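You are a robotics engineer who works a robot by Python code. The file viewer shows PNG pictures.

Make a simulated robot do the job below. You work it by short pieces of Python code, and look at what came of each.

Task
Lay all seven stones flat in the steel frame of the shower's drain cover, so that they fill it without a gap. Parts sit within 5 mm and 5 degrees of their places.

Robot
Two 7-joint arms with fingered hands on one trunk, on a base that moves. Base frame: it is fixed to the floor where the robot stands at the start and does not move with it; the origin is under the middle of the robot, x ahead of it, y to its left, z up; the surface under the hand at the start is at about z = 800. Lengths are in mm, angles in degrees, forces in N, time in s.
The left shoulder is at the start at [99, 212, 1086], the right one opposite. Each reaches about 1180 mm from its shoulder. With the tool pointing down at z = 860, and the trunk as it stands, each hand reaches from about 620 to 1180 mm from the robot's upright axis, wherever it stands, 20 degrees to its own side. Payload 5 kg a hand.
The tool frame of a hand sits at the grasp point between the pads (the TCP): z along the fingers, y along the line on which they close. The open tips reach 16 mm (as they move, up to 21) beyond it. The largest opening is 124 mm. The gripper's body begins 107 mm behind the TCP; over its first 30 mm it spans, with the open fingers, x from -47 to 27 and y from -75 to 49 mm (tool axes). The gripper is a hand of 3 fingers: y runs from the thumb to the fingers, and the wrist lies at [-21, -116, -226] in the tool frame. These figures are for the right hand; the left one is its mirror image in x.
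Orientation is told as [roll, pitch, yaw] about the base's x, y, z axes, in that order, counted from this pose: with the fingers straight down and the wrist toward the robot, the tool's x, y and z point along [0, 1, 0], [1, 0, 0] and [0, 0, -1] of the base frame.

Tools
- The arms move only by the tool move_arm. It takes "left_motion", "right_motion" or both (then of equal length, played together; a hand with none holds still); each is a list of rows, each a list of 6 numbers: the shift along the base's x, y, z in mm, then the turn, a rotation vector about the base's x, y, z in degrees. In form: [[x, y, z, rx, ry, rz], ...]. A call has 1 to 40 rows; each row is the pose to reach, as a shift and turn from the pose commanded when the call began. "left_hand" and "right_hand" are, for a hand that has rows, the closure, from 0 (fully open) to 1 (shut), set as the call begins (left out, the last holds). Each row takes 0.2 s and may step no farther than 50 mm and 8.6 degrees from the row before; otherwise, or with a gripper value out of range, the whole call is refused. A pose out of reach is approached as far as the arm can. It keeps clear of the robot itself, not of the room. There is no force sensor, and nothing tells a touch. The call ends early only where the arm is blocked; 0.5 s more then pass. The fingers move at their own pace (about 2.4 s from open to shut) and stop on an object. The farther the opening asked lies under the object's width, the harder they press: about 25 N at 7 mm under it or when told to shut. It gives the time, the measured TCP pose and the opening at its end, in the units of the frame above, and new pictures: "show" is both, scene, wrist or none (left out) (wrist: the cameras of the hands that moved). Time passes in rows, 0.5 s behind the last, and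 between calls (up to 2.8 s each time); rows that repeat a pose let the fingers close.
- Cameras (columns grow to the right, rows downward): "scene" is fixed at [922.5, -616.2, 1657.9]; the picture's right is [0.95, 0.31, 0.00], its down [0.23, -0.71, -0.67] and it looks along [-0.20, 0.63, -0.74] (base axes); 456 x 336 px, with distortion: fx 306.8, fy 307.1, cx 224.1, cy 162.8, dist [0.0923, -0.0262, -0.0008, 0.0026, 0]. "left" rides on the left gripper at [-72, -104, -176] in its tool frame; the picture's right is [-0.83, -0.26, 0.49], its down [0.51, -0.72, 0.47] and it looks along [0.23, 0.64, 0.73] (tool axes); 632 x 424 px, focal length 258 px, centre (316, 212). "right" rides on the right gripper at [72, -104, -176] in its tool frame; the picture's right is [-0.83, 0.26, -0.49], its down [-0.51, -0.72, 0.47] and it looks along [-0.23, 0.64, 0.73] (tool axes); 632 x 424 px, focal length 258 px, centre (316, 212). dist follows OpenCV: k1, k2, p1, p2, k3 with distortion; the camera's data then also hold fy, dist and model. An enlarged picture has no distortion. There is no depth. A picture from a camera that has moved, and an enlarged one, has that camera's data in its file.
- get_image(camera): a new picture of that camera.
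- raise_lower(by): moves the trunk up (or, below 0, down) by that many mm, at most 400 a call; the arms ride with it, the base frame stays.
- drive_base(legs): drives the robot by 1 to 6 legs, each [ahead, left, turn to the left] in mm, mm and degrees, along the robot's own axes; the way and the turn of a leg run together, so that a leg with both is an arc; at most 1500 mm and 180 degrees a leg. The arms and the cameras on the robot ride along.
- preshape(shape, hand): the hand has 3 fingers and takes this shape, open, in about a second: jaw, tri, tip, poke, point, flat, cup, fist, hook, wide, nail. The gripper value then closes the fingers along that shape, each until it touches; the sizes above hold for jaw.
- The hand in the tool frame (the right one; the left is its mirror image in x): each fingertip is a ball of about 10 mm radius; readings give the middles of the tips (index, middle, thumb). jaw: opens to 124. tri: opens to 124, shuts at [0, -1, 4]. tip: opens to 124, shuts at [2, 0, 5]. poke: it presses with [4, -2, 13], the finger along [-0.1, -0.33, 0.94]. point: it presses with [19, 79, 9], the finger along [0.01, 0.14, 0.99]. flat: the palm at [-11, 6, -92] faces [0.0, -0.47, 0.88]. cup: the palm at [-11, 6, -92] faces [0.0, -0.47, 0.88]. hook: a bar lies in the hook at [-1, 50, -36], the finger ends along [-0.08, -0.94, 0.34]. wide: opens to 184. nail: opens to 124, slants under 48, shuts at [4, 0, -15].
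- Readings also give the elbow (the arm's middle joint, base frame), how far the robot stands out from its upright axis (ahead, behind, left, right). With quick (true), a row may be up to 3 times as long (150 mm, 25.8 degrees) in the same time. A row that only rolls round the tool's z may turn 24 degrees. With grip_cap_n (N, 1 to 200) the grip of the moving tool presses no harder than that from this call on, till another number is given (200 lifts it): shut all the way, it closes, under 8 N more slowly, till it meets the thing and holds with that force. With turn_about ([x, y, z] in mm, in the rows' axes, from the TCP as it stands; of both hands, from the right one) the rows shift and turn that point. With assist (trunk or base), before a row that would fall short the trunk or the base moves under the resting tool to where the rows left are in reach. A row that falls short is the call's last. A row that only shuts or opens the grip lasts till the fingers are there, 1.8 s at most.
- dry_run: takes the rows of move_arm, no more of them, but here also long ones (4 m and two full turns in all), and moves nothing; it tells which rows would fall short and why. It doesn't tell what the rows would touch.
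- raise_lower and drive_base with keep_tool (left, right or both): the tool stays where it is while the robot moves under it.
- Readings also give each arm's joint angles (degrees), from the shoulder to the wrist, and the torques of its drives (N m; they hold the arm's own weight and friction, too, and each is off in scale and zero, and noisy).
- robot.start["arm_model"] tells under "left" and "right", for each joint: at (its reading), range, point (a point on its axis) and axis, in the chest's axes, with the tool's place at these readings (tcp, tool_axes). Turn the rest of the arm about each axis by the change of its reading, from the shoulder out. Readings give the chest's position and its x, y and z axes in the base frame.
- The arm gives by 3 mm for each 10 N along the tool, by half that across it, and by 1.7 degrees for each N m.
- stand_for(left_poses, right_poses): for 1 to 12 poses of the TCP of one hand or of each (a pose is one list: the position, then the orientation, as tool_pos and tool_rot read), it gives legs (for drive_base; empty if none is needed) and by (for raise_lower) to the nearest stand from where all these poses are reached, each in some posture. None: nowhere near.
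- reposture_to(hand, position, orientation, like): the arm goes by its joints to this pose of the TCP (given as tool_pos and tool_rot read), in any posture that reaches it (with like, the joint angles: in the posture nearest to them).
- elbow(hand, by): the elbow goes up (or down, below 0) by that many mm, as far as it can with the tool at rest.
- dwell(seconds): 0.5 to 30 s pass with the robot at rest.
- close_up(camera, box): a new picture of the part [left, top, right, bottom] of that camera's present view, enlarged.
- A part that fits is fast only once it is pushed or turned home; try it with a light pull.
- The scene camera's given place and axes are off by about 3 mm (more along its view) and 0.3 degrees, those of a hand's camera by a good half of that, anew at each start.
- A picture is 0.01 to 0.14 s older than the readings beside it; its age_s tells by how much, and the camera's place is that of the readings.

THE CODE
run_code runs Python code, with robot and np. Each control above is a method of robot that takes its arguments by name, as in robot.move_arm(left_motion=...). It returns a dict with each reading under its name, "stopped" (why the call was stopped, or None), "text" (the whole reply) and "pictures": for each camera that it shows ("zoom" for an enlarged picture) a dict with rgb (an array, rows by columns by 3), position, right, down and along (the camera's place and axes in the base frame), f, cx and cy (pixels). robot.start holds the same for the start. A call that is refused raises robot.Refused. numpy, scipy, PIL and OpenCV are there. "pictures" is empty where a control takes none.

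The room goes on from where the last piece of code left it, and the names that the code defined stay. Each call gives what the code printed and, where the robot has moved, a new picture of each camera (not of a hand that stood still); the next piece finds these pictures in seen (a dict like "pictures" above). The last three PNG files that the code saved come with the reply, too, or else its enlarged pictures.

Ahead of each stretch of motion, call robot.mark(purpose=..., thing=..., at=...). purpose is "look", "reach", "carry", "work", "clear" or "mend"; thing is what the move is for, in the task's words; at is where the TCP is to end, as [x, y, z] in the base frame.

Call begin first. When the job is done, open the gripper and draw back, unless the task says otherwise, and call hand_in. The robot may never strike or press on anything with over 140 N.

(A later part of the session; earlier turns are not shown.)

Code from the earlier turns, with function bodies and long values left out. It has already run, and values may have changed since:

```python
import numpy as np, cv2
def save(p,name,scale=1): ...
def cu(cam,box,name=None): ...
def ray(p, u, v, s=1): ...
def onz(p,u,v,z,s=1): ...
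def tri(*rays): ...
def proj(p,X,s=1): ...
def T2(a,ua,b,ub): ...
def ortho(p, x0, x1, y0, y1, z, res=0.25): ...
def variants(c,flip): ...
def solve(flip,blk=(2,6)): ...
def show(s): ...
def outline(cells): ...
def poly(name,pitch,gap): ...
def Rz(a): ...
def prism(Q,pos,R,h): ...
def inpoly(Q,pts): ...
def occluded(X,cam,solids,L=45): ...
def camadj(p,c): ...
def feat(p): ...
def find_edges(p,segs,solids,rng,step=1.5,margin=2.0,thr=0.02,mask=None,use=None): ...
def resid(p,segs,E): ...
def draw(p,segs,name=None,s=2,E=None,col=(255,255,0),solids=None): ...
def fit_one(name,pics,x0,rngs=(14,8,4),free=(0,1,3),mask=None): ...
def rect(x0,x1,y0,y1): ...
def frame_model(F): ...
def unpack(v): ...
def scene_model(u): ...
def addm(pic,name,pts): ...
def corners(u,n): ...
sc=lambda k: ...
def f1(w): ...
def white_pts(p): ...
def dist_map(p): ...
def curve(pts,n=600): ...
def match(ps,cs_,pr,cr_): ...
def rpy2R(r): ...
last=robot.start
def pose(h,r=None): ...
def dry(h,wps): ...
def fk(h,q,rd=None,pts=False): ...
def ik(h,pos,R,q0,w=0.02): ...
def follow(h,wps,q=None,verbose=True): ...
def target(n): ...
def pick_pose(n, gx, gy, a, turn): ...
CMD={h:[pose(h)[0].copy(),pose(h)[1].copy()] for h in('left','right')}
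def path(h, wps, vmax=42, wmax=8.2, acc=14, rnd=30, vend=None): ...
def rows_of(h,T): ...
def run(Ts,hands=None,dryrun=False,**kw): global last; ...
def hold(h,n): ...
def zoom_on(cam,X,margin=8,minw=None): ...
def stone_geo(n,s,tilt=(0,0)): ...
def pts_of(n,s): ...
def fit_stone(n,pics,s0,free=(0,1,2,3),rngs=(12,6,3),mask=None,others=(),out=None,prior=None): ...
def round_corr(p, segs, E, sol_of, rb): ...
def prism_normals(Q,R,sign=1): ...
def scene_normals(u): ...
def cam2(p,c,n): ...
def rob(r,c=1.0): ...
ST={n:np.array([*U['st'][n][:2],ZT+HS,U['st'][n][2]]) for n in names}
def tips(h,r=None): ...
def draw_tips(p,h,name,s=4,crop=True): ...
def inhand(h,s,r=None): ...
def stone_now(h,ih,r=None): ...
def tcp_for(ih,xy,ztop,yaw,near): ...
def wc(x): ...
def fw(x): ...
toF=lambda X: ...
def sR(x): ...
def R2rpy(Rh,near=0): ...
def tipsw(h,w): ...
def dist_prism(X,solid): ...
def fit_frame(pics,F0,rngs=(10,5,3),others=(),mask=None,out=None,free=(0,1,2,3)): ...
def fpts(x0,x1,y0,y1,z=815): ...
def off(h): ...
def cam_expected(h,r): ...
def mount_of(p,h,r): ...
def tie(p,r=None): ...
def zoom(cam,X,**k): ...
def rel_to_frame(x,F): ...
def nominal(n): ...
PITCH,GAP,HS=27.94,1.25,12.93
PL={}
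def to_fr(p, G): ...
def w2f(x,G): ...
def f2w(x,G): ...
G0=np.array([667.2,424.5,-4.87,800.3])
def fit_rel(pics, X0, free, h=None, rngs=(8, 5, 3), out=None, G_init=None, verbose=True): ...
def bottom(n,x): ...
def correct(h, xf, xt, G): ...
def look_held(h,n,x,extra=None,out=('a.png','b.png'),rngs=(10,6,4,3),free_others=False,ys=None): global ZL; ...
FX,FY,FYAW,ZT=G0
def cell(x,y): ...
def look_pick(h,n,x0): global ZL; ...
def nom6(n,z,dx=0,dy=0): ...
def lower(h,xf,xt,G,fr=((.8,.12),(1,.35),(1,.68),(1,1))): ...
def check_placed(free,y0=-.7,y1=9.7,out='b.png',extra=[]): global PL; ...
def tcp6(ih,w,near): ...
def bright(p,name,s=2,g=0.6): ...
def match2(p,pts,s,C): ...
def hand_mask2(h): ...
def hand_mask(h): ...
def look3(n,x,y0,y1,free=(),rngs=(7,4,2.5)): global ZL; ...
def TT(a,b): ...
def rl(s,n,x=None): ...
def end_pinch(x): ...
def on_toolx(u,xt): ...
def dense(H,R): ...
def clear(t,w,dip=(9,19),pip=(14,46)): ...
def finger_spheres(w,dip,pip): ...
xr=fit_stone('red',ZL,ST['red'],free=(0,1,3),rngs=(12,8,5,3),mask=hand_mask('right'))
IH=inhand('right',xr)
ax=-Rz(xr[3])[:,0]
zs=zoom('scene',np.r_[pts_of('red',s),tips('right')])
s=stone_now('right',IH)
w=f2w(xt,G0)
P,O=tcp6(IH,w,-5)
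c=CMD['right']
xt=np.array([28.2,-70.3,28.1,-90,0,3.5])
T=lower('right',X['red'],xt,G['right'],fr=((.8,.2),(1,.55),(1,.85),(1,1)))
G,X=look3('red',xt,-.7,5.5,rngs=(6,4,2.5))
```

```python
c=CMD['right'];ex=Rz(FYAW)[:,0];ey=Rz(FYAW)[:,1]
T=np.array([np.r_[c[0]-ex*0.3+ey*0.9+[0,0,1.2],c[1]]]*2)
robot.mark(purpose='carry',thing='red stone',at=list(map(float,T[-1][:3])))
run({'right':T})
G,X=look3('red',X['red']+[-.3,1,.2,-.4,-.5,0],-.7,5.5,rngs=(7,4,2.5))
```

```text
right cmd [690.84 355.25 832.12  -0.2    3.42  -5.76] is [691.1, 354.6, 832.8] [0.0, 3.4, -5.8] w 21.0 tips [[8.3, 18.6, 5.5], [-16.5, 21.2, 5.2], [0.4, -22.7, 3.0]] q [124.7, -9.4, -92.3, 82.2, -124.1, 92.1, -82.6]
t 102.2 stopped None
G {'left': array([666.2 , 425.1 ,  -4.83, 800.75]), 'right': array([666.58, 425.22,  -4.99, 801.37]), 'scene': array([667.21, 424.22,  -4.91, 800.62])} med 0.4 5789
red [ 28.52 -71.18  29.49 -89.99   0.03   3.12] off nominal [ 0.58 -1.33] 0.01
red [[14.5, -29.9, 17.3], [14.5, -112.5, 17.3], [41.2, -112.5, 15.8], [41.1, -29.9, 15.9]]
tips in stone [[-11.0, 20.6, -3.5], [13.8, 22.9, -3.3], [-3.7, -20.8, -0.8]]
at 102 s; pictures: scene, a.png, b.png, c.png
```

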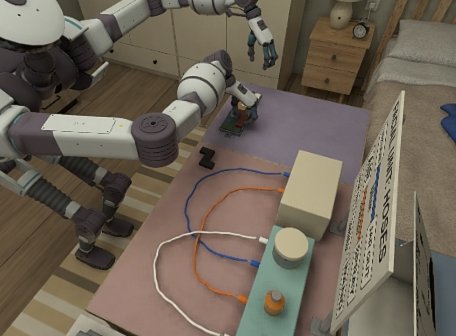

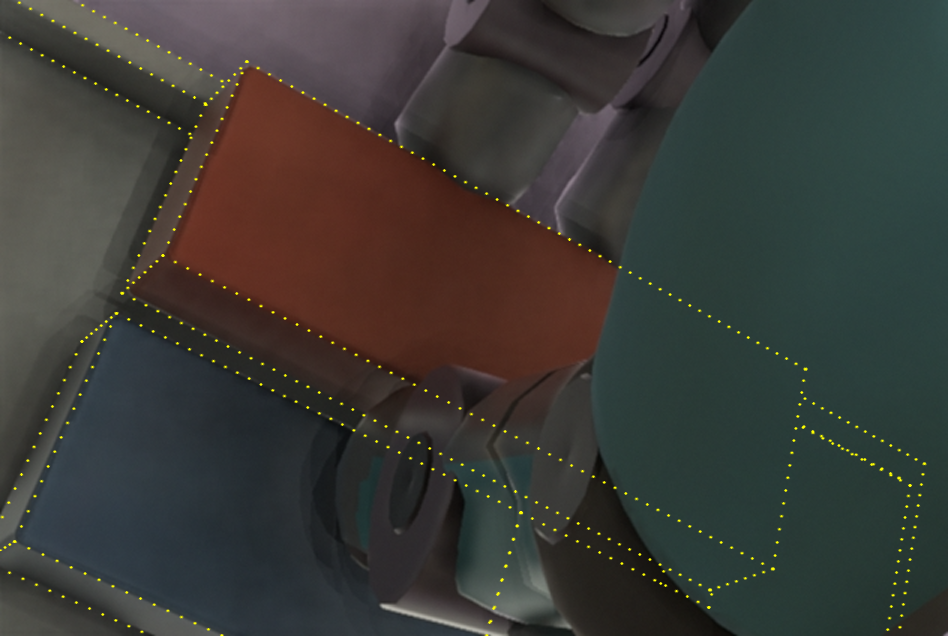

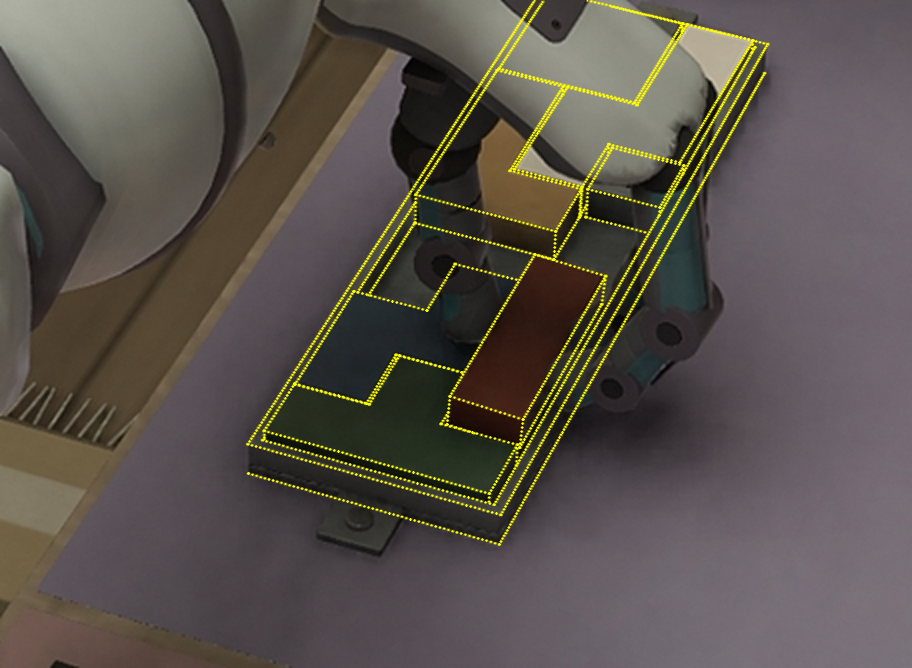

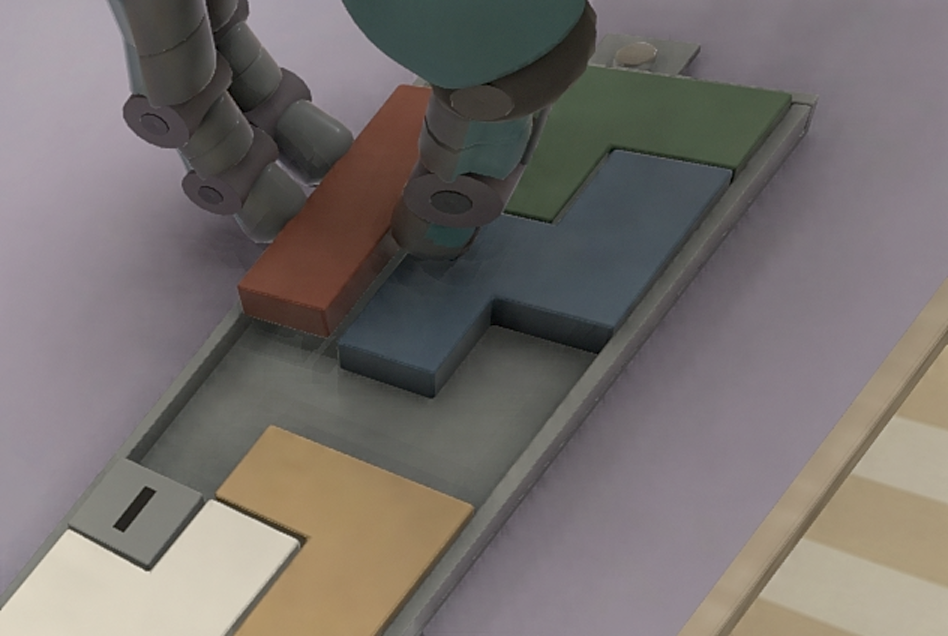

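```python
robot.mark(purpose='clear',thing='red stone',at=list(map(float,CMD['right'][0])))
run({'right':hold('right',1)},{'right':1-36/124})
xs=X['red'].copy();xs[2]=17.2;xs[4:]=0;xs[0]-=.5
G,X=look3('red',xs,-.7,5.5,free=('blue','green','orange'),rngs=(6,4,2.5))
```

```text
right cmd [690.84 355.25 832.12  -0.2    3.42  -5.76] is [691.1, 354.3, 832.3] [0.0, 3.2, -5.7] w 33.9 tips [[6.9, 28.6, 5.3], [-15.8, 26.8, 5.8], [-0.6, -28.3, 4.7]] q [124.7, -9.4, -92.4, 82.2, -124.1, 92.2, -82.5]
t 103.6 stopped None
G {'left': array([666.08, 425.2 ,  -4.84, 800.88]), 'right': array([666.58, 424.51,  -4.87, 801.06]), 'scene': array([667.19, 424.27,  -4.88, 800.62])} med 0.36 5945
red [ 29.16 -69.92  16.47 -89.44   0.97  -0.61] off nominal [ 1.22 -0.07] 0.56
blue [-14.7  -71.59  17.2    0.68   0.     0.  ] off nominal [-0.73 -1.74] 0.68
green [  -1.2  -119.48   17.2   269.54    0.      0.  ] off nominal [-1.2  -0.74] -0.46
orange [-21.98  35.33  17.2  179.95   0.     0.  ] off nominal [-1.02  0.41] -0.05
red [[15.5, -28.6, 4.1], [16.4, -111.1, 2.7], [43.1, -110.9, 3.0], [42.2, -28.3, 4.4]]
blue [[-41.5, -113.2, 4.3], [-14.8, -112.9, 4.3], [-15.2, -84.9, 4.3], [12.8, -84.6, 4.3], [12.1, -30.0, 4.3], [-14.6, -30.3, 4.3], [-14.2, -58.2, 4.3], [-42.2, -58.6, 4.3]]
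green [[-14.3, -85.1, 4.3], [-14.5, -113.0, 4.3], [-42.4, -112.8, 4.3], [-42.6, -139.5, 4.3], [39.9, -140.1, 4.3], [40.1, -113.5, 4.3], [12.2, -113.2, 4.3], [12.4, -85.3, 4.3]]
orange [[12.3, 27.7, 4.3], [-15.6, 27.7, 4.3], [-15.6, 83.6, 4.3], [-42.3, 83.6, 4.3], [-42.3, 1.0, 4.3], [12.3, 1.0, 4.3]]
tips in stone [[-8.4, 29.8, 7.4], [14.3, 27.4, 7.4], [-2.3, -27.1, 11.9]]
at 104 s; pictures: scene, right, a.png, b.png, c.png
```

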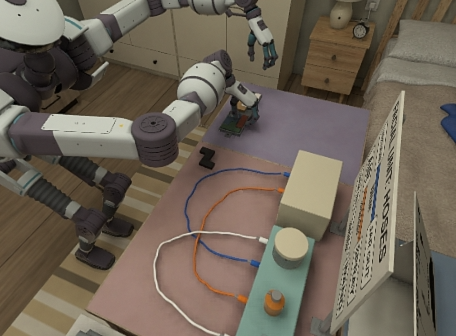

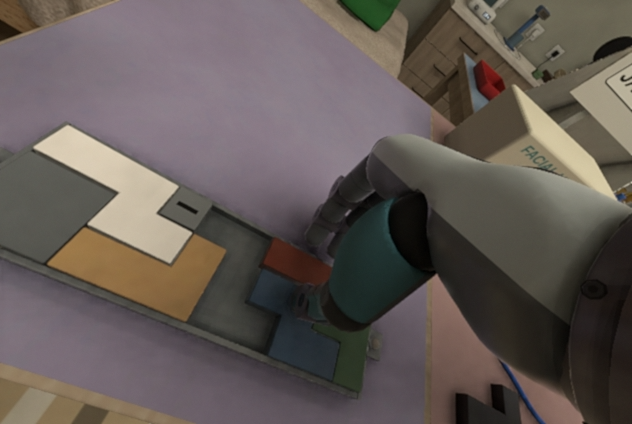

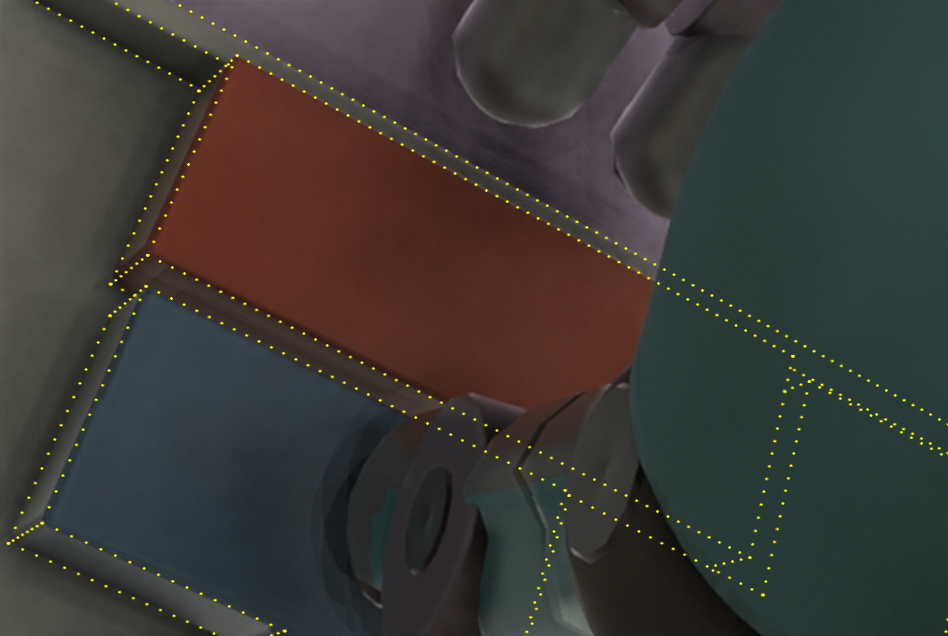

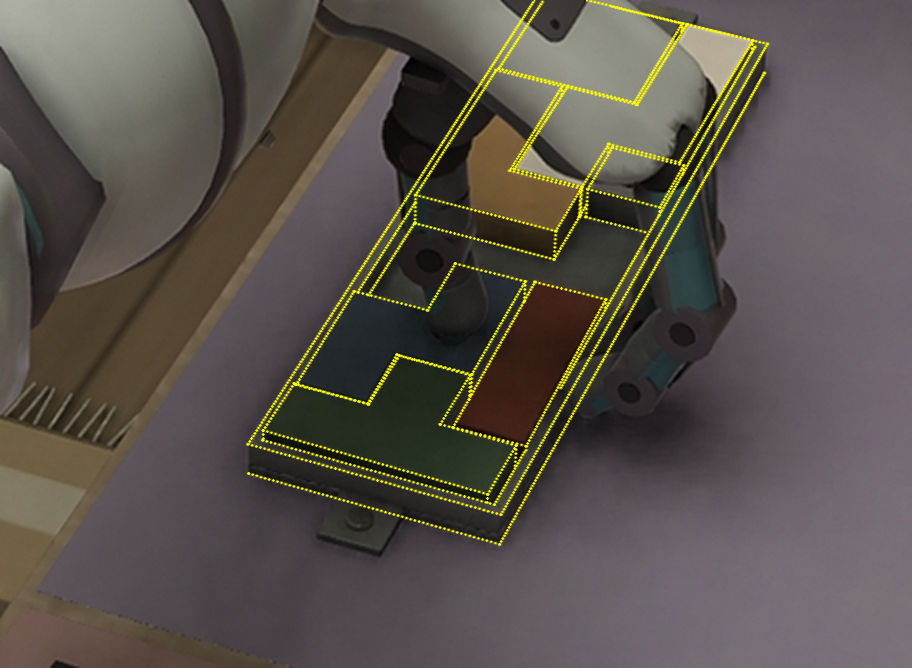

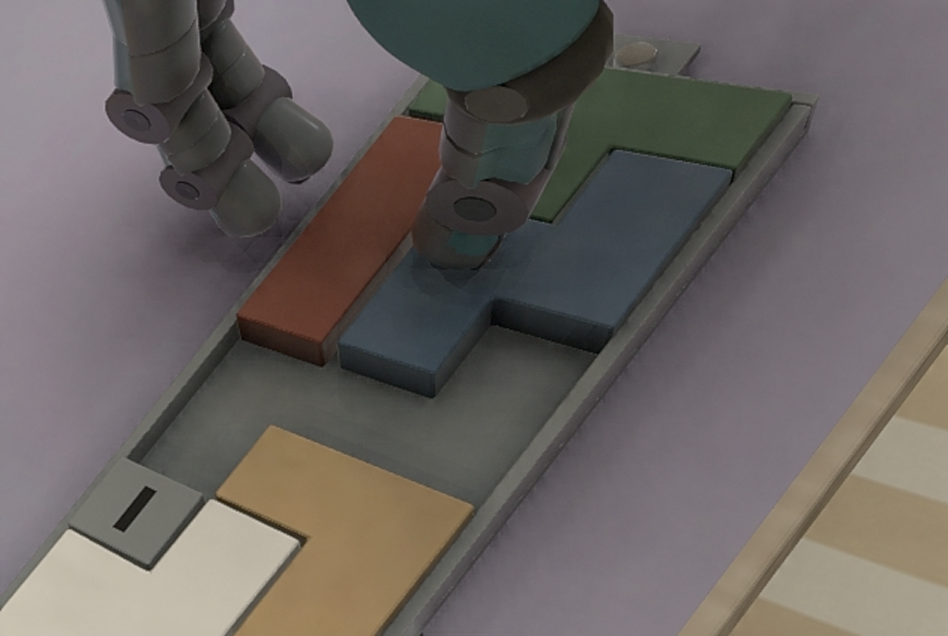

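```python
for k in('blue','green','orange'): PL[k]=X[k].copy()
PL['red']=np.array([28.8,-70.0,17.2,-89.7,0,0])
pk,yk=pick_pose('black',1+1/28,4+7.5/28,0,93);print(pk,yk)
c=CMD['right']
T1=path('right',[(c[0]+[0,0,12],c[1])],acc=12,vend=12)
T=path('right',[(c[0]+[0,0,34],c[1]),([*pk,868],yk),([*pk,846],yk)],acc=14,vend=10,rnd=25)
if run({'right':T},dryrun=True):
    robot.mark(purpose='reach',thing='black stone',at=[*map(float,pk),846])
    run({'right':T},{'right':1-97/124})
    zr=zoom('right',pts_of('black',ST['black']),margin=12)
    xk=fit_stone('black',[zr],ST['black'],rngs=(12,8,5,3),mask=hand_mask('right'),out=['a.png'])
    xk=fit_stone('black',[zr],ST['black'],free=(0,1,3),rngs=(12,8,5,3),mask=hand_mask('right'))
    zs=zoom('scene',fpts(-.7,2.7,-.7,5.7),margin=2);zl=zoom('left',fpts(-.7,2.7,-.7,6.5))
    G,X=fit_rel([zs,zl],PL,{k:(0,1,3) for k in('blue','green','orange','red')},h='left',rngs=(5,3,2),out=['b.png','c.png'])
    for k in('blue','orange','red'): print(k,bottom(k,X[k])[:,:2].round(1).tolist())
```

```text
[624.46 118.52] -98.31296035284825
15 rows: every row is in reach
right cmd [624.46 118.52 846.     0.     0.   -98.31] is [623.6, 118.4, 845.6] [0.0, 0.0, -98.3] w 99.9 tips [[7.7, 58.0, 5.8], [-15.6, 58.0, 4.9], [-0.2, -58.9, 3.7]] q [145.2, -0.9, -113.1, 92.8, -67.9, 103.9, 3.7]
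t 107.1 stopped None
black fit [617.26 119.96 813.4   -8.11   0.     0.  ] moved [ 0.07 -0.63  0.1   0.2   0.    0.  ] med res 0.28 n 375 inl 284
black fit [617.22 119.91 813.3   -8.11   0.     0.  ] moved [ 0.03 -0.68  0.    0.2   0.    0.  ] med res 0.29 n 374 inl 284
G {'left': array([666.  , 425.09,  -4.79, 801.36]), 'scene': array([667.17, 424.32,  -4.92, 800.62])} med 0.24 4645
blue [-14.98 -71.21  17.2    0.3    0.     0.  ] off nominal [-1.01 -1.36] 0.3
green [  -0.83 -119.4    17.2   269.78    0.      0.  ] off nominal [-0.83 -0.65] -0.22
orange [-21.93  35.46  17.2  179.78   0.     0.  ] off nominal [-0.97  0.54] -0.22
red [ 28.92 -69.44  17.2  -89.94   0.     0.  ] off nominal [0.98 0.41] 0.06
blue [[-42.1, -112.6], [-15.4, -112.5], [-15.5, -84.6], [12.4, -84.4], [12.1, -29.8], [-14.6, -29.9], [-14.4, -57.9], [-42.4, -58.0]]
orange [[12.3, 27.7], [-15.6, 27.8], [-15.4, 83.7], [-42.1, 83.8], [-42.4, 1.2], [12.2, 1.0]]
red [[15.5, -28.2], [15.6, -110.7], [42.3, -110.7], [42.2, -28.1]]
at 107 s; pictures: scene, right, a.png, b.png, c.png
```

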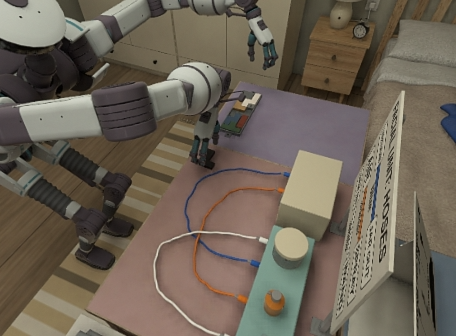

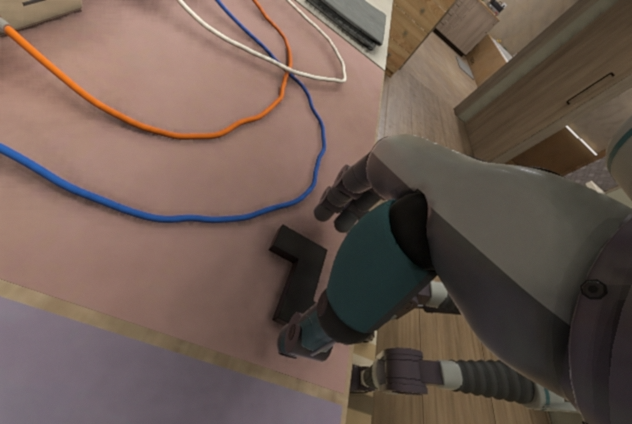

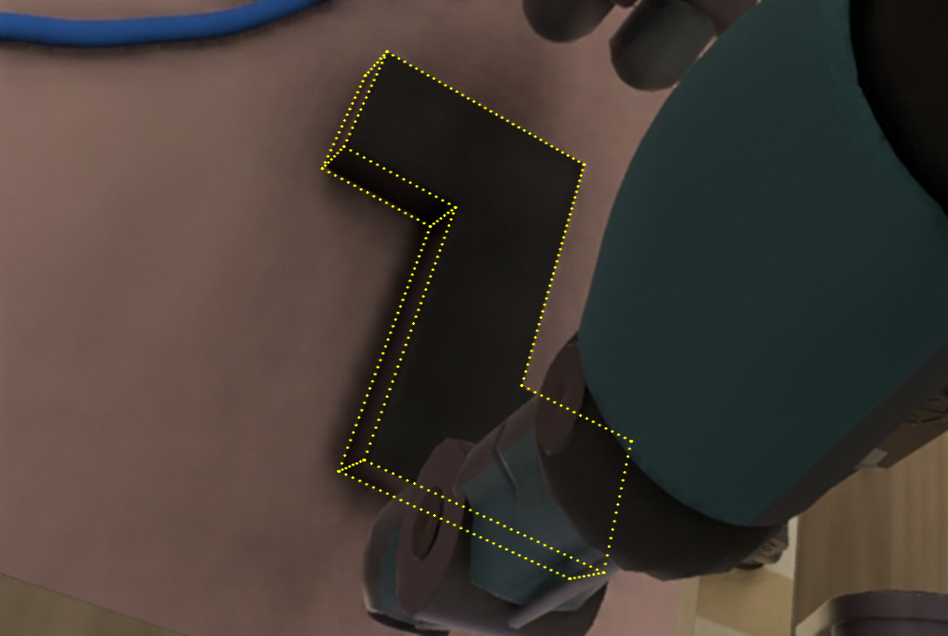

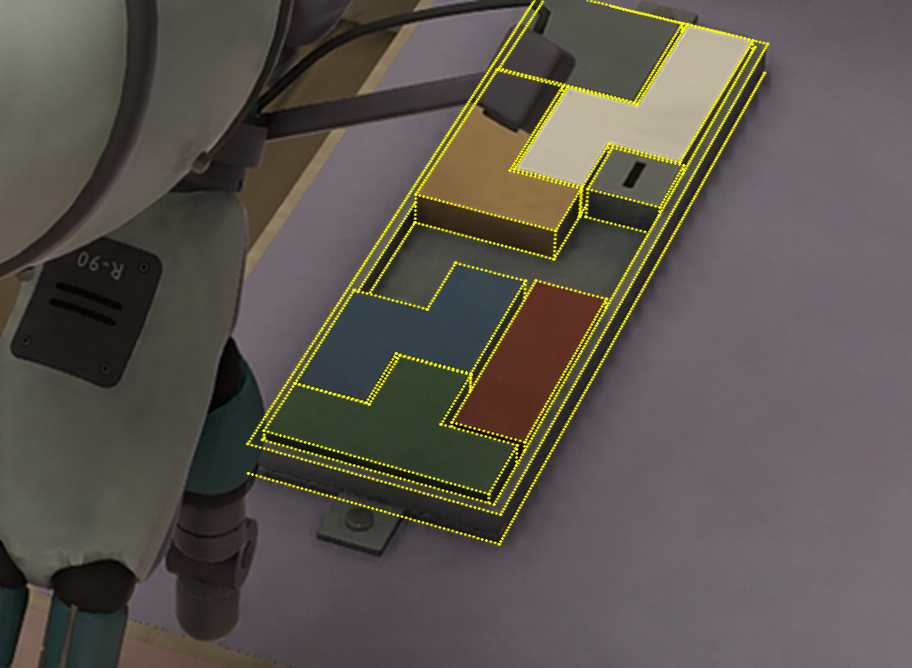

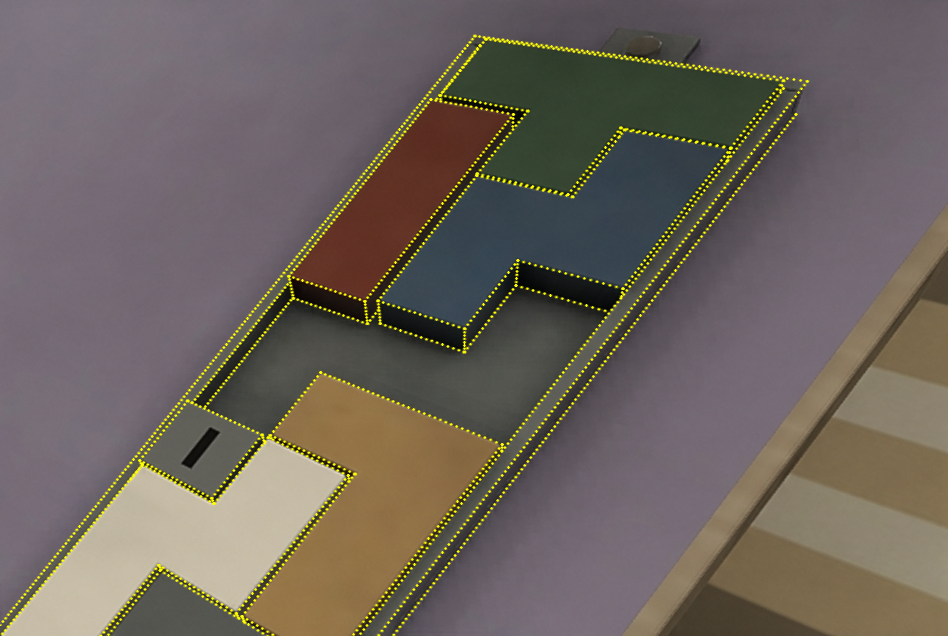

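```python
for k in('blue','green','orange','red'): PL[k]=X[k].copy()
ST['black']=np.array([617.2,120.1,813.3,-8.2])
pk,yk=pick_pose('black',1+1/28,4+7.5/28,0,93)
T=path('right',[([pk[0]+0.4,pk[1],816.0],yk)],acc=10,vend=5)
robot.mark(purpose='reach',thing='black stone',at=[*map(float,pk),816])
run({'right':T});print(tips('right'),last['right_joint torques'])
run({'right':hold('right',3)},{'right':1.0},grip_cap_n=6);print(tips('right'))
xk=look_pick('right','black',ST['black']);print(poly('black',PITCH,GAP))
```

```text
right cmd [624.87 118.04 816.     0.     0.   -98.2 ] is [625.1, 118.0, 817.3] [0.0, 0.0, -98.2] w 99.9 tips [[7.7, 58.0, 5.8], [-15.6, 58.0, 4.9], [-0.2, -58.9, 3.7]] q [143.0, -1.3, -114.3, 92.4, -69.7, 102.5, 4.2]
t 108.1 stopped None
[[624.45  59.49 811.5 ]
 [601.39  62.82 812.4 ]
 [633.3  176.33 813.6 ]] [34.76, 5.12, 14.35, -3.88, -0.38, 1.01, -0.04]
right cmd [624.87 118.04 816.     0.     0.   -98.2 ] is [625.1, 118.1, 817.2] [0.0, 0.0, -98.2] w 80.9 tips [[7.9, 47.6, 4.3], [-15.3, 47.5, 4.6], [0.6, -51.1, 4.2]] q [143.0, -1.3, -114.3, 92.4, -69.7, 102.5, 4.2]
t 110.0 stopped None
[[626.13  69.86 812.9 ]
 [603.18  73.27 812.6 ]
 [632.98 168.59 813.  ]]
black fit [617.12 119.36 812.76  -7.85   0.     0.  ] moved [-0.08 -0.74 -0.54  0.35  0.    0.  ] med res 0.43 n 269 inl 200
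tips in stone [[15.7, -47.8, 0.1], [-7.5, -47.6, -0.2], [9.0, 50.9, 0.2]]
[[-41.29  14.6 ]
 [-13.35  14.6 ]
 [-13.35 -41.29]
 [ 41.29 -41.29]
 [ 41.29 -14.6 ]
 [ 13.35 -14.6 ]
 [ 13.35  41.29]
 [-41.29  41.29]]
at 110 s; pictures: scene, right, a.png, b.png
```

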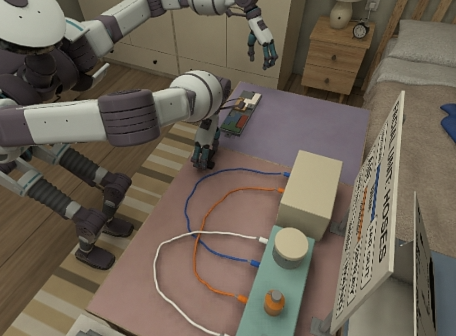

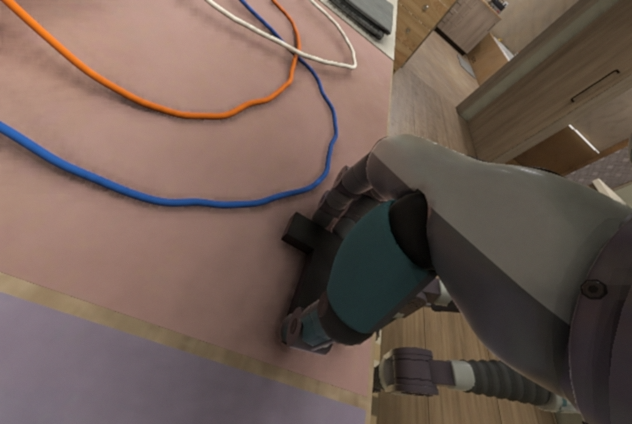

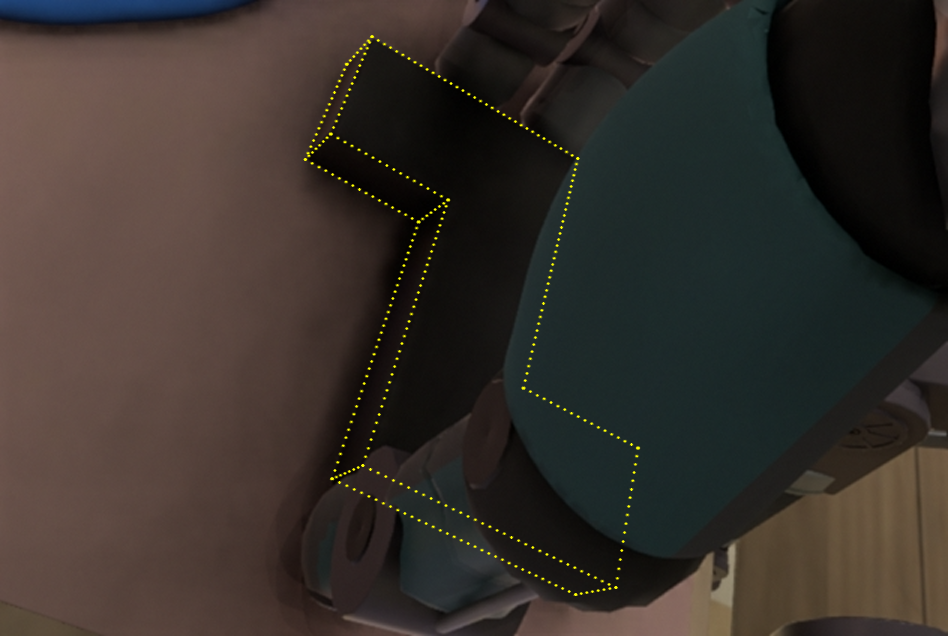

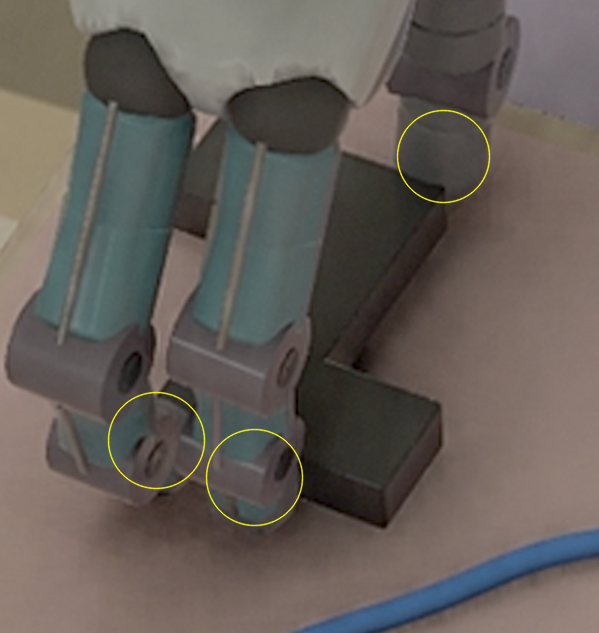

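```python
c=CMD['right']
T=np.array([np.r_[c[0],c[1]],np.r_[c[0]+[-0.7,0.1,-1.7],c[1]]])
robot.mark(purpose='mend',thing='black stone',at=list(map(float,T[-1][:3])))
run({'right':T},{'right':1-89/124});print(last['right_joint torques'])
run({'right':hold('right',2)},{'right':1.0},grip_cap_n=6);print(tips('right'))
xk=look_pick('right','black',xk[:4])
```

```text
right cmd [624.17 118.14 814.3    0.     0.   -98.2 ] is [623.9, 116.6, 816.2] [0.1, 0.0, -98.2] w 89.9 tips [[8.6, 54.0, 4.7], [-16.1, 54.4, 4.4], [0.1, -54.5, 3.9]] q [143.0, -1.3, -114.4, 92.6, -69.8, 102.5, 4.3]
t 111.5 stopped None
[32.69, 4.84, 13.41, -3.32, -0.17, 0.62, -0.12]
right cmd [624.17 118.14 814.3    0.     0.   -98.2 ] is [623.7, 116.4, 815.7] [0.0, -0.2, -98.3] w 79.9 tips [[7.6, 47.6, 5.3], [-15.7, 48.0, 4.8], [0.0, -52.5, 4.7]] q [142.9, -1.4, -114.4, 92.5, -69.7, 102.7, 4.3]
t 112.8 stopped None
[[624.35  68.18 810.57]
 [601.23  71.15 811.07]
 [631.28 168.33 810.82]]
black fit [616.23 117.47 811.37  -7.98   0.     0.  ] moved [-0.89 -1.89 -1.38 -0.13  0.    0.  ] med res 0.42 n 277 inl 204
tips in stone [[14.9, -47.7, -0.8], [-8.4, -47.9, -0.3], [7.8, 52.5, -0.6]]
at 113 s; pictures: scene, a.png, b.png
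```

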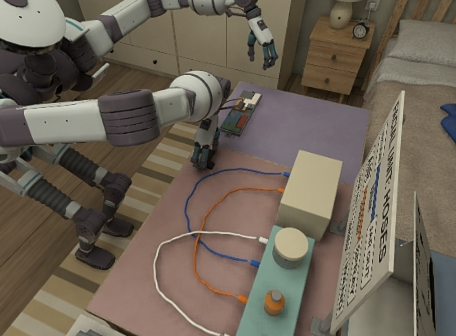

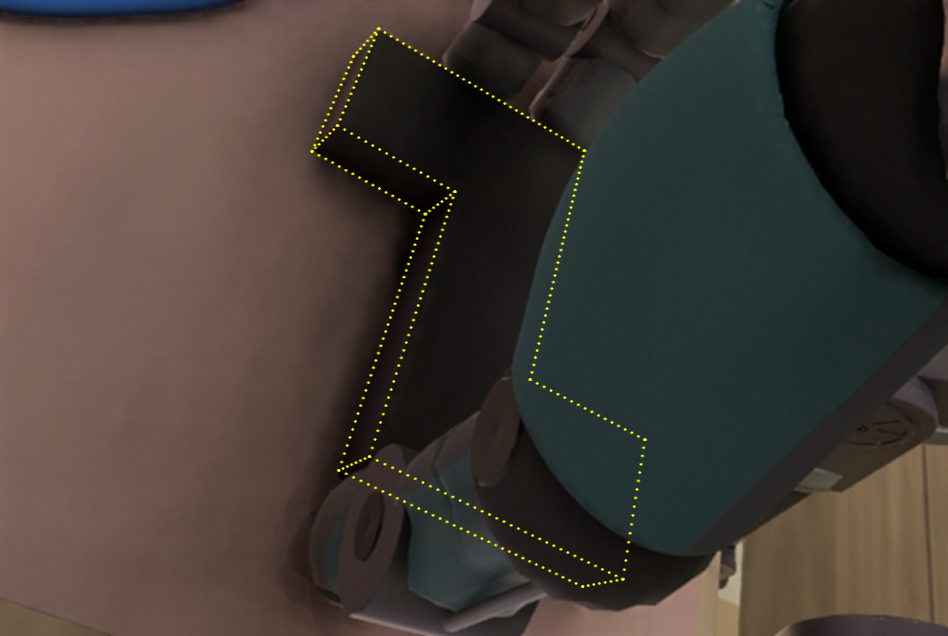

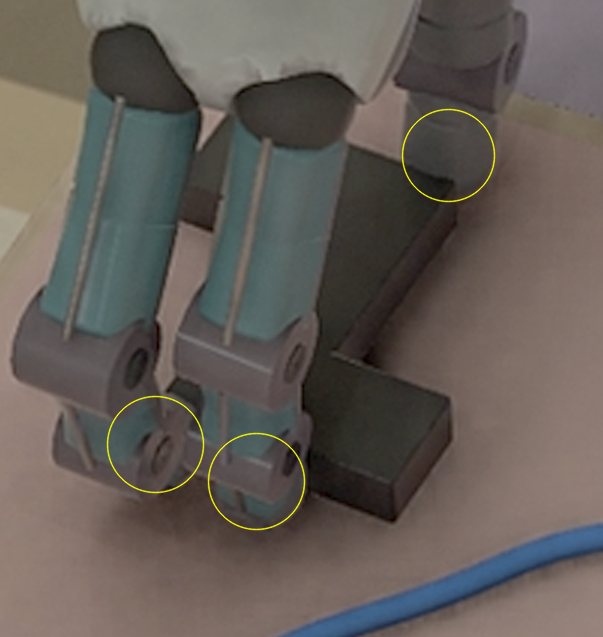

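```python
xk2=fit_stone('black',ZL,np.r_[xk[:2],812.4,xk[3]],free=(0,1,3),rngs=(8,5,3),mask=hand_mask('right'))
IH=inhand('right',xk2)
xt=nom6('black',35.0,-0.8,0.3)
P,O=tcp6(IH,f2w(xt,G0),-5);print(P,O)
c=CMD['right']
T=path('right',[(c[0]+[0,0,40],c[1]),([P[0],P[1],856],O),(P,O)],acc=8,vend=8,rnd=25)
if run({'right':T},dryrun=True):
    robot.mark(purpose='carry',thing='black stone',at=list(map(float,P)))
    run({'right':T})
    G,X=look3('black',w2f(stone_now('right',IH),G0),1,7,rngs=(14,9,6,4,2.5))
```

```text
black fit [616.64 118.2  812.4   -8.14   0.     0.  ] moved [ 0.41  0.74  0.   -0.16  0.    0.  ] med res 0.45 n 276 inl 216
[666.64 418.1  838.6 ] [ 0.   -0.2  -5.03]
17 rows: every row is in reach
right cmd [666.64 418.1  838.6    0.    -0.2   -5.03] is [665.5, 417.6, 838.8] [0.1, 0.0, -4.9] w 77.7 tips [[8.1, 44.9, 5.6], [-15.6, 46.9, 4.6], [0.9, -52.6, 3.2]] q [127.1, -17.2, -94.1, 76.9, -124.5, 92.1, -80.2]
t 116.7 stopped None
G {'left': array([665.97, 425.02,  -4.76, 801.25]), 'right': array([664.93, 424.93,  -4.73, 802.04]), 'scene': array([667.25, 424.34,  -4.9 , 800.62])} med 0.38 6578
black [ -2.36 -13.6   35.92  89.59   1.31   0.84] off nominal [-2.36  0.37] -0.41
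black [[-17.4, -54.5, 22.3], [-17.2, -26.5, 22.9], [38.6, -26.9, 22.1], [39.0, 27.7, 23.3], [12.3, 27.9, 23.7], [12.1, -0.1, 23.1], [-43.7, 0.3, 23.9], [-44.1, -54.3, 22.7]]
tips in stone [[14.6, -48.4, -4.4], [-9.1, -50.5, -2.8], [7.0, 49.1, -3.3]]
at 117 s; pictures: scene, right, a.png, b.png, c.png
```

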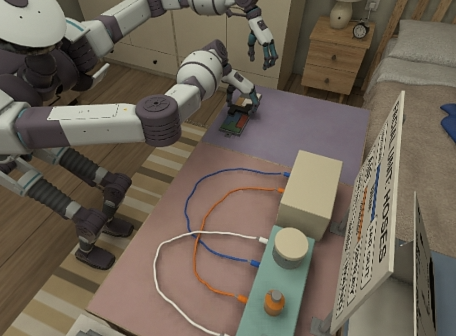

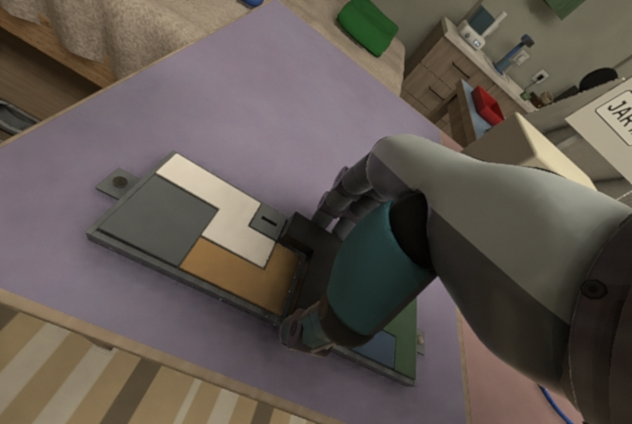

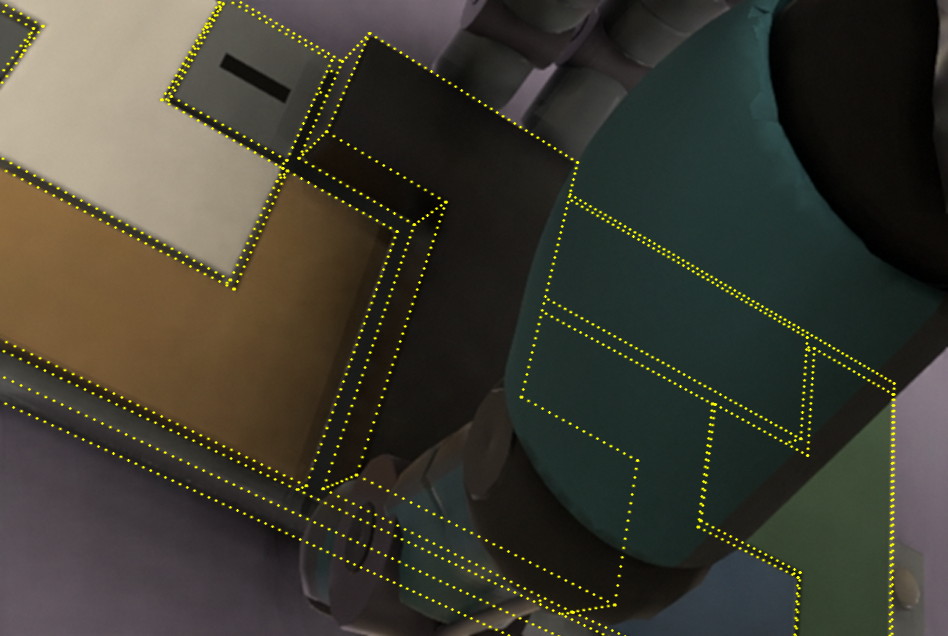

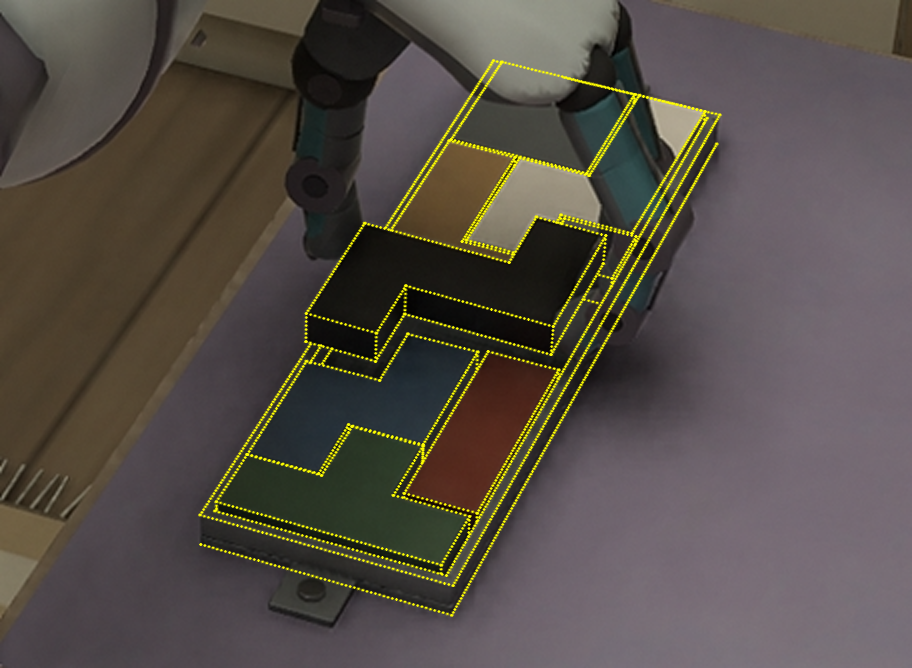

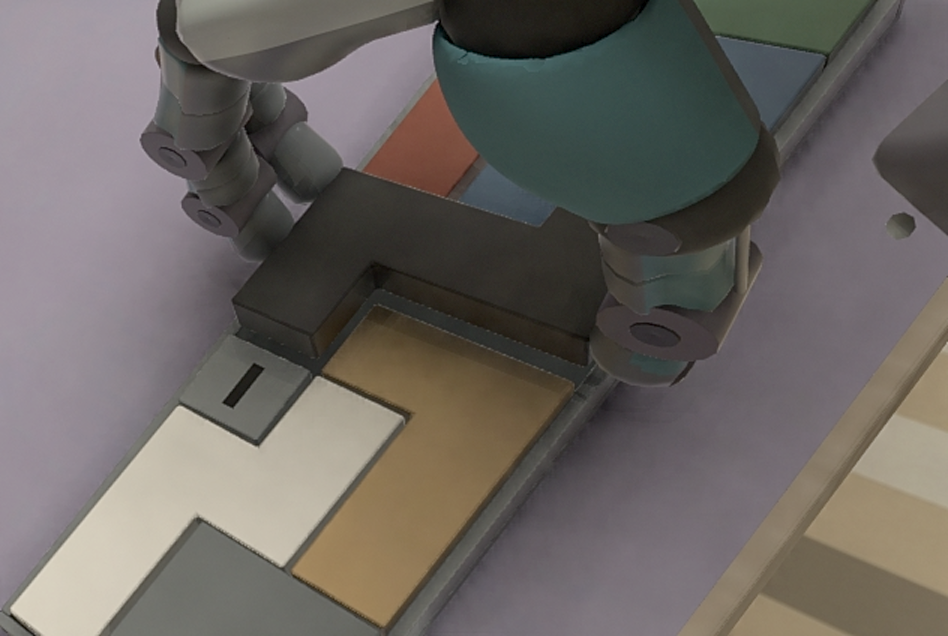

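```python
xt=nom6('black',31.3,-1.0,0.35)
T=lower('right',X['black'],xt,G['right'],fr=((.7,.4),(1,.8),(1,1)))
robot.mark(purpose='carry',thing='black stone',at=list(map(float,T[-1][:3]-[0,0,5])))
run({'right':T})
G,X=look3('black',xt,1,7,rngs=(7,4,2.5))
```

```text
right cmd [667.94 418.01 833.88  -1.31  -1.05  -4.61] is [668.7, 417.7, 834.6] [-1.6, -1.0, -4.6] w 77.7 tips [[8.1, 44.9, 5.6], [-15.6, 46.9, 4.6], [0.9, -52.6, 3.2]] q [127.3, -17.9, -95.1, 76.2, -124.8, 92.4, -81.0]
t 117.5 stopped None
G {'left': array([666.13, 425.12,  -4.8 , 800.95]), 'right': array([667.11, 425.73,  -4.85, 801.87]), 'scene': array([667.23, 424.34,  -4.9 , 800.62])} med 0.37 6691
black [ -1.1  -14.25  31.8   89.92  -0.24  -0.18] off nominal [-1.1  -0.28] -0.08
black [[-15.7, -55.6, 19.0], [-15.7, -27.6, 18.9], [40.2, -27.7, 19.1], [40.3, 26.9, 18.8], [13.6, 27.0, 18.7], [13.6, -1.0, 18.9], [-42.3, -0.9, 18.7], [-42.4, -55.5, 18.9]]
tips in stone [[14.6, -48.3, -4.2], [-9.0, -50.4, -2.6], [6.9, 49.2, -3.0]]
at 118 s; pictures: scene, right, a.png, b.png, c.png
```

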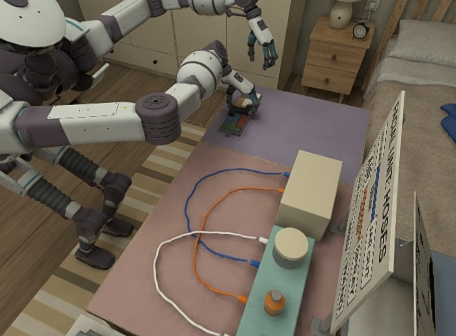

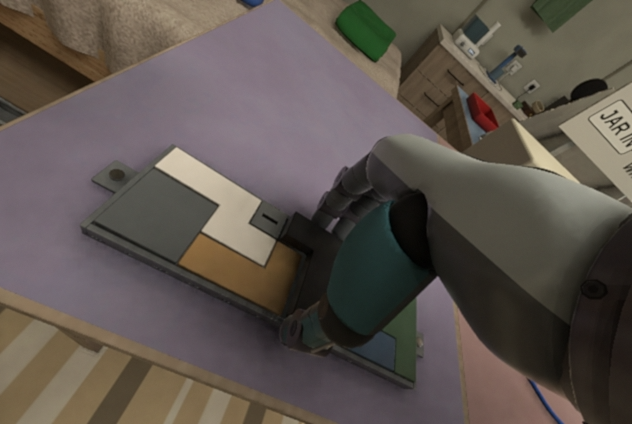

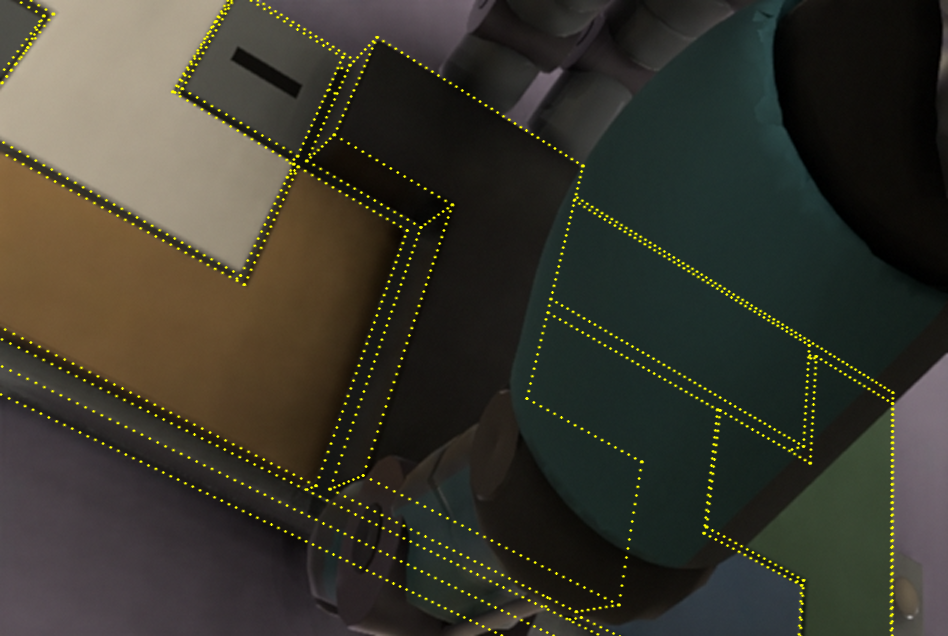

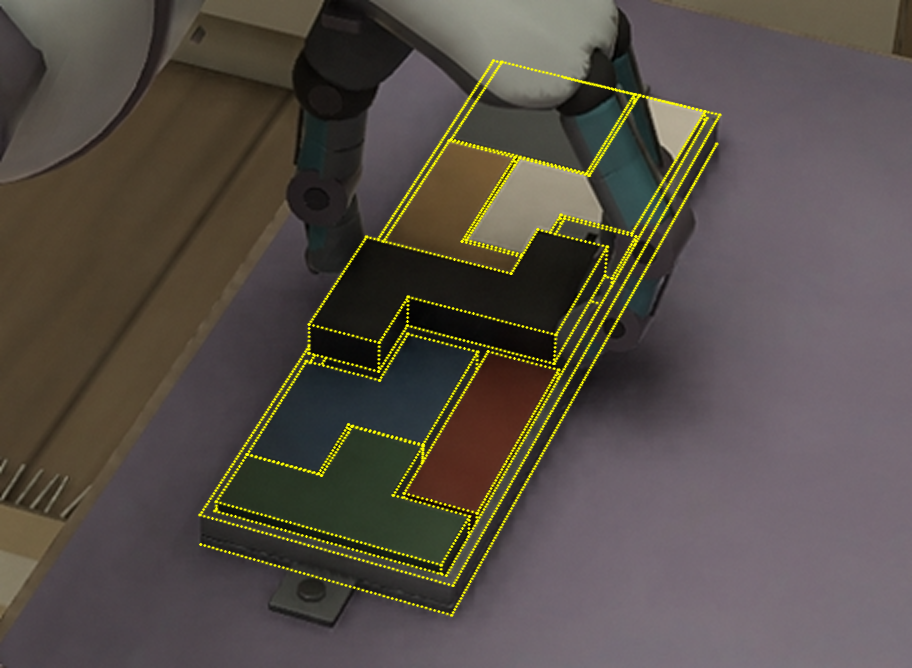

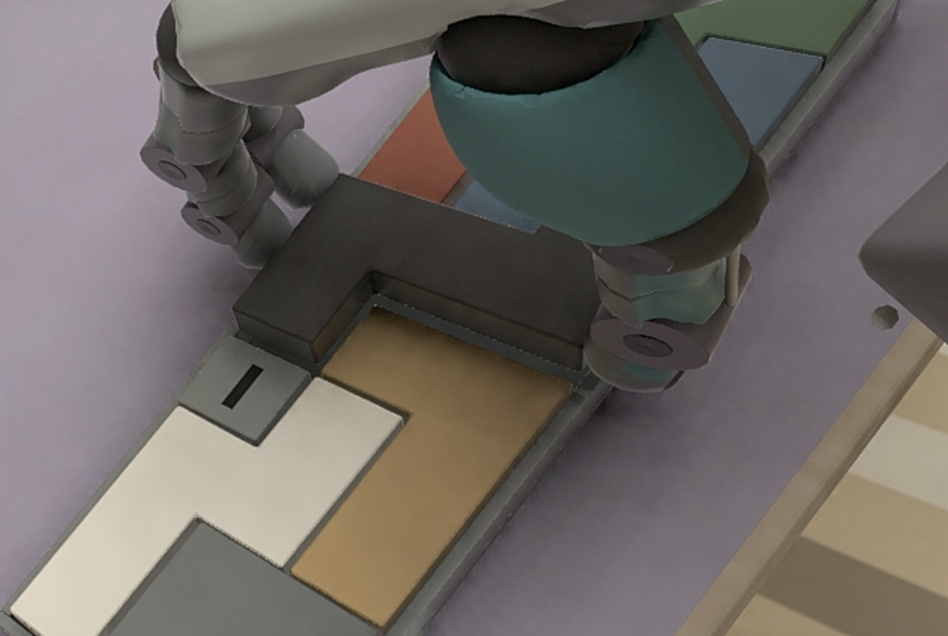

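```python
c=CMD['right'];ex=Rz(FYAW)[:,0];ey=Rz(FYAW)[:,1]
T=np.array([np.r_[c[0]+ex*a+ey*b+[0,0,z],c[1]] for a,b,z in [(0.1,0.8,-0.8),(0.1,0.8,-3.2),(0.75,0.8,-3.9),(0.8,0.8,-5.8)]])
robot.mark(purpose='carry',thing='black stone',at=list(map(float,T[-1][:3])))
run({'right':T})
G,X=look3('black',nom6('black',26.3,-0.4,0.3),1,7,free=('blue','red','orange'),rngs=(7,4,2.5))
```

```text
right cmd [668.81 418.74 828.08  -1.31  -1.05  -4.61] is [669.6, 418.2, 828.4] [-1.3, -1.1, -4.5] w 77.7 tips [[8.1, 44.9, 5.6], [-15.6, 46.9, 4.6], [0.9, -52.6, 3.2]] q [126.9, -18.2, -95.6, 75.8, -125.0, 91.9, -81.0]
t 118.7 stopped None
G {'left': array([666.16, 425.09,  -4.82, 800.74]), 'right': array([667.1 , 424.88,  -4.85, 802.05]), 'scene': array([667.27, 424.3 ,  -4.92, 800.62])} med 0.37 6415
black [ -0.22 -13.35  25.63  90.51   0.37   0.31] off nominal [-0.22  0.62] 0.51
blue [-15.13 -71.02  17.2    0.9    0.     0.  ] off nominal [-1.16 -1.17] 0.9
red [ 28.95 -69.19  17.2  -89.95   0.     0.  ] off nominal [1.01 0.66] 0.05
orange [-21.91  35.48  17.2  179.88   0.     0.  ] off nominal [-0.96  0.56] -0.12
black [[-14.5, -54.7, 12.5], [-14.8, -26.7, 12.7], [41.1, -26.2, 12.4], [40.6, 28.4, 12.7], [13.9, 28.1, 12.9], [14.2, 0.2, 12.7], [-41.7, -0.3, 13.0], [-41.2, -54.9, 12.7]]
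blue [[-41.8, -112.7, 4.3], [-15.1, -112.3, 4.3], [-15.5, -84.4, 4.3], [12.4, -83.9, 4.3], [11.5, -29.3, 4.3], [-15.1, -29.7, 4.3], [-14.7, -57.7, 4.3], [-42.6, -58.1, 4.3]]
red [[15.6, -27.9, 4.3], [15.6, -110.5, 4.3], [42.3, -110.5, 4.3], [42.3, -27.9, 4.3]]
orange [[12.4, 27.8, 4.3], [-15.6, 27.9, 4.3], [-15.5, 83.7, 4.3], [-42.1, 83.8, 4.3], [-42.3, 1.2, 4.3], [12.3, 1.1, 4.3]]
tips in stone [[14.7, -48.4, -4.0], [-9.0, -50.3, -2.3], [7.8, 49.2, -3.8]]
at 119 s; pictures: scene, right, a.png, b.png, c.png
```

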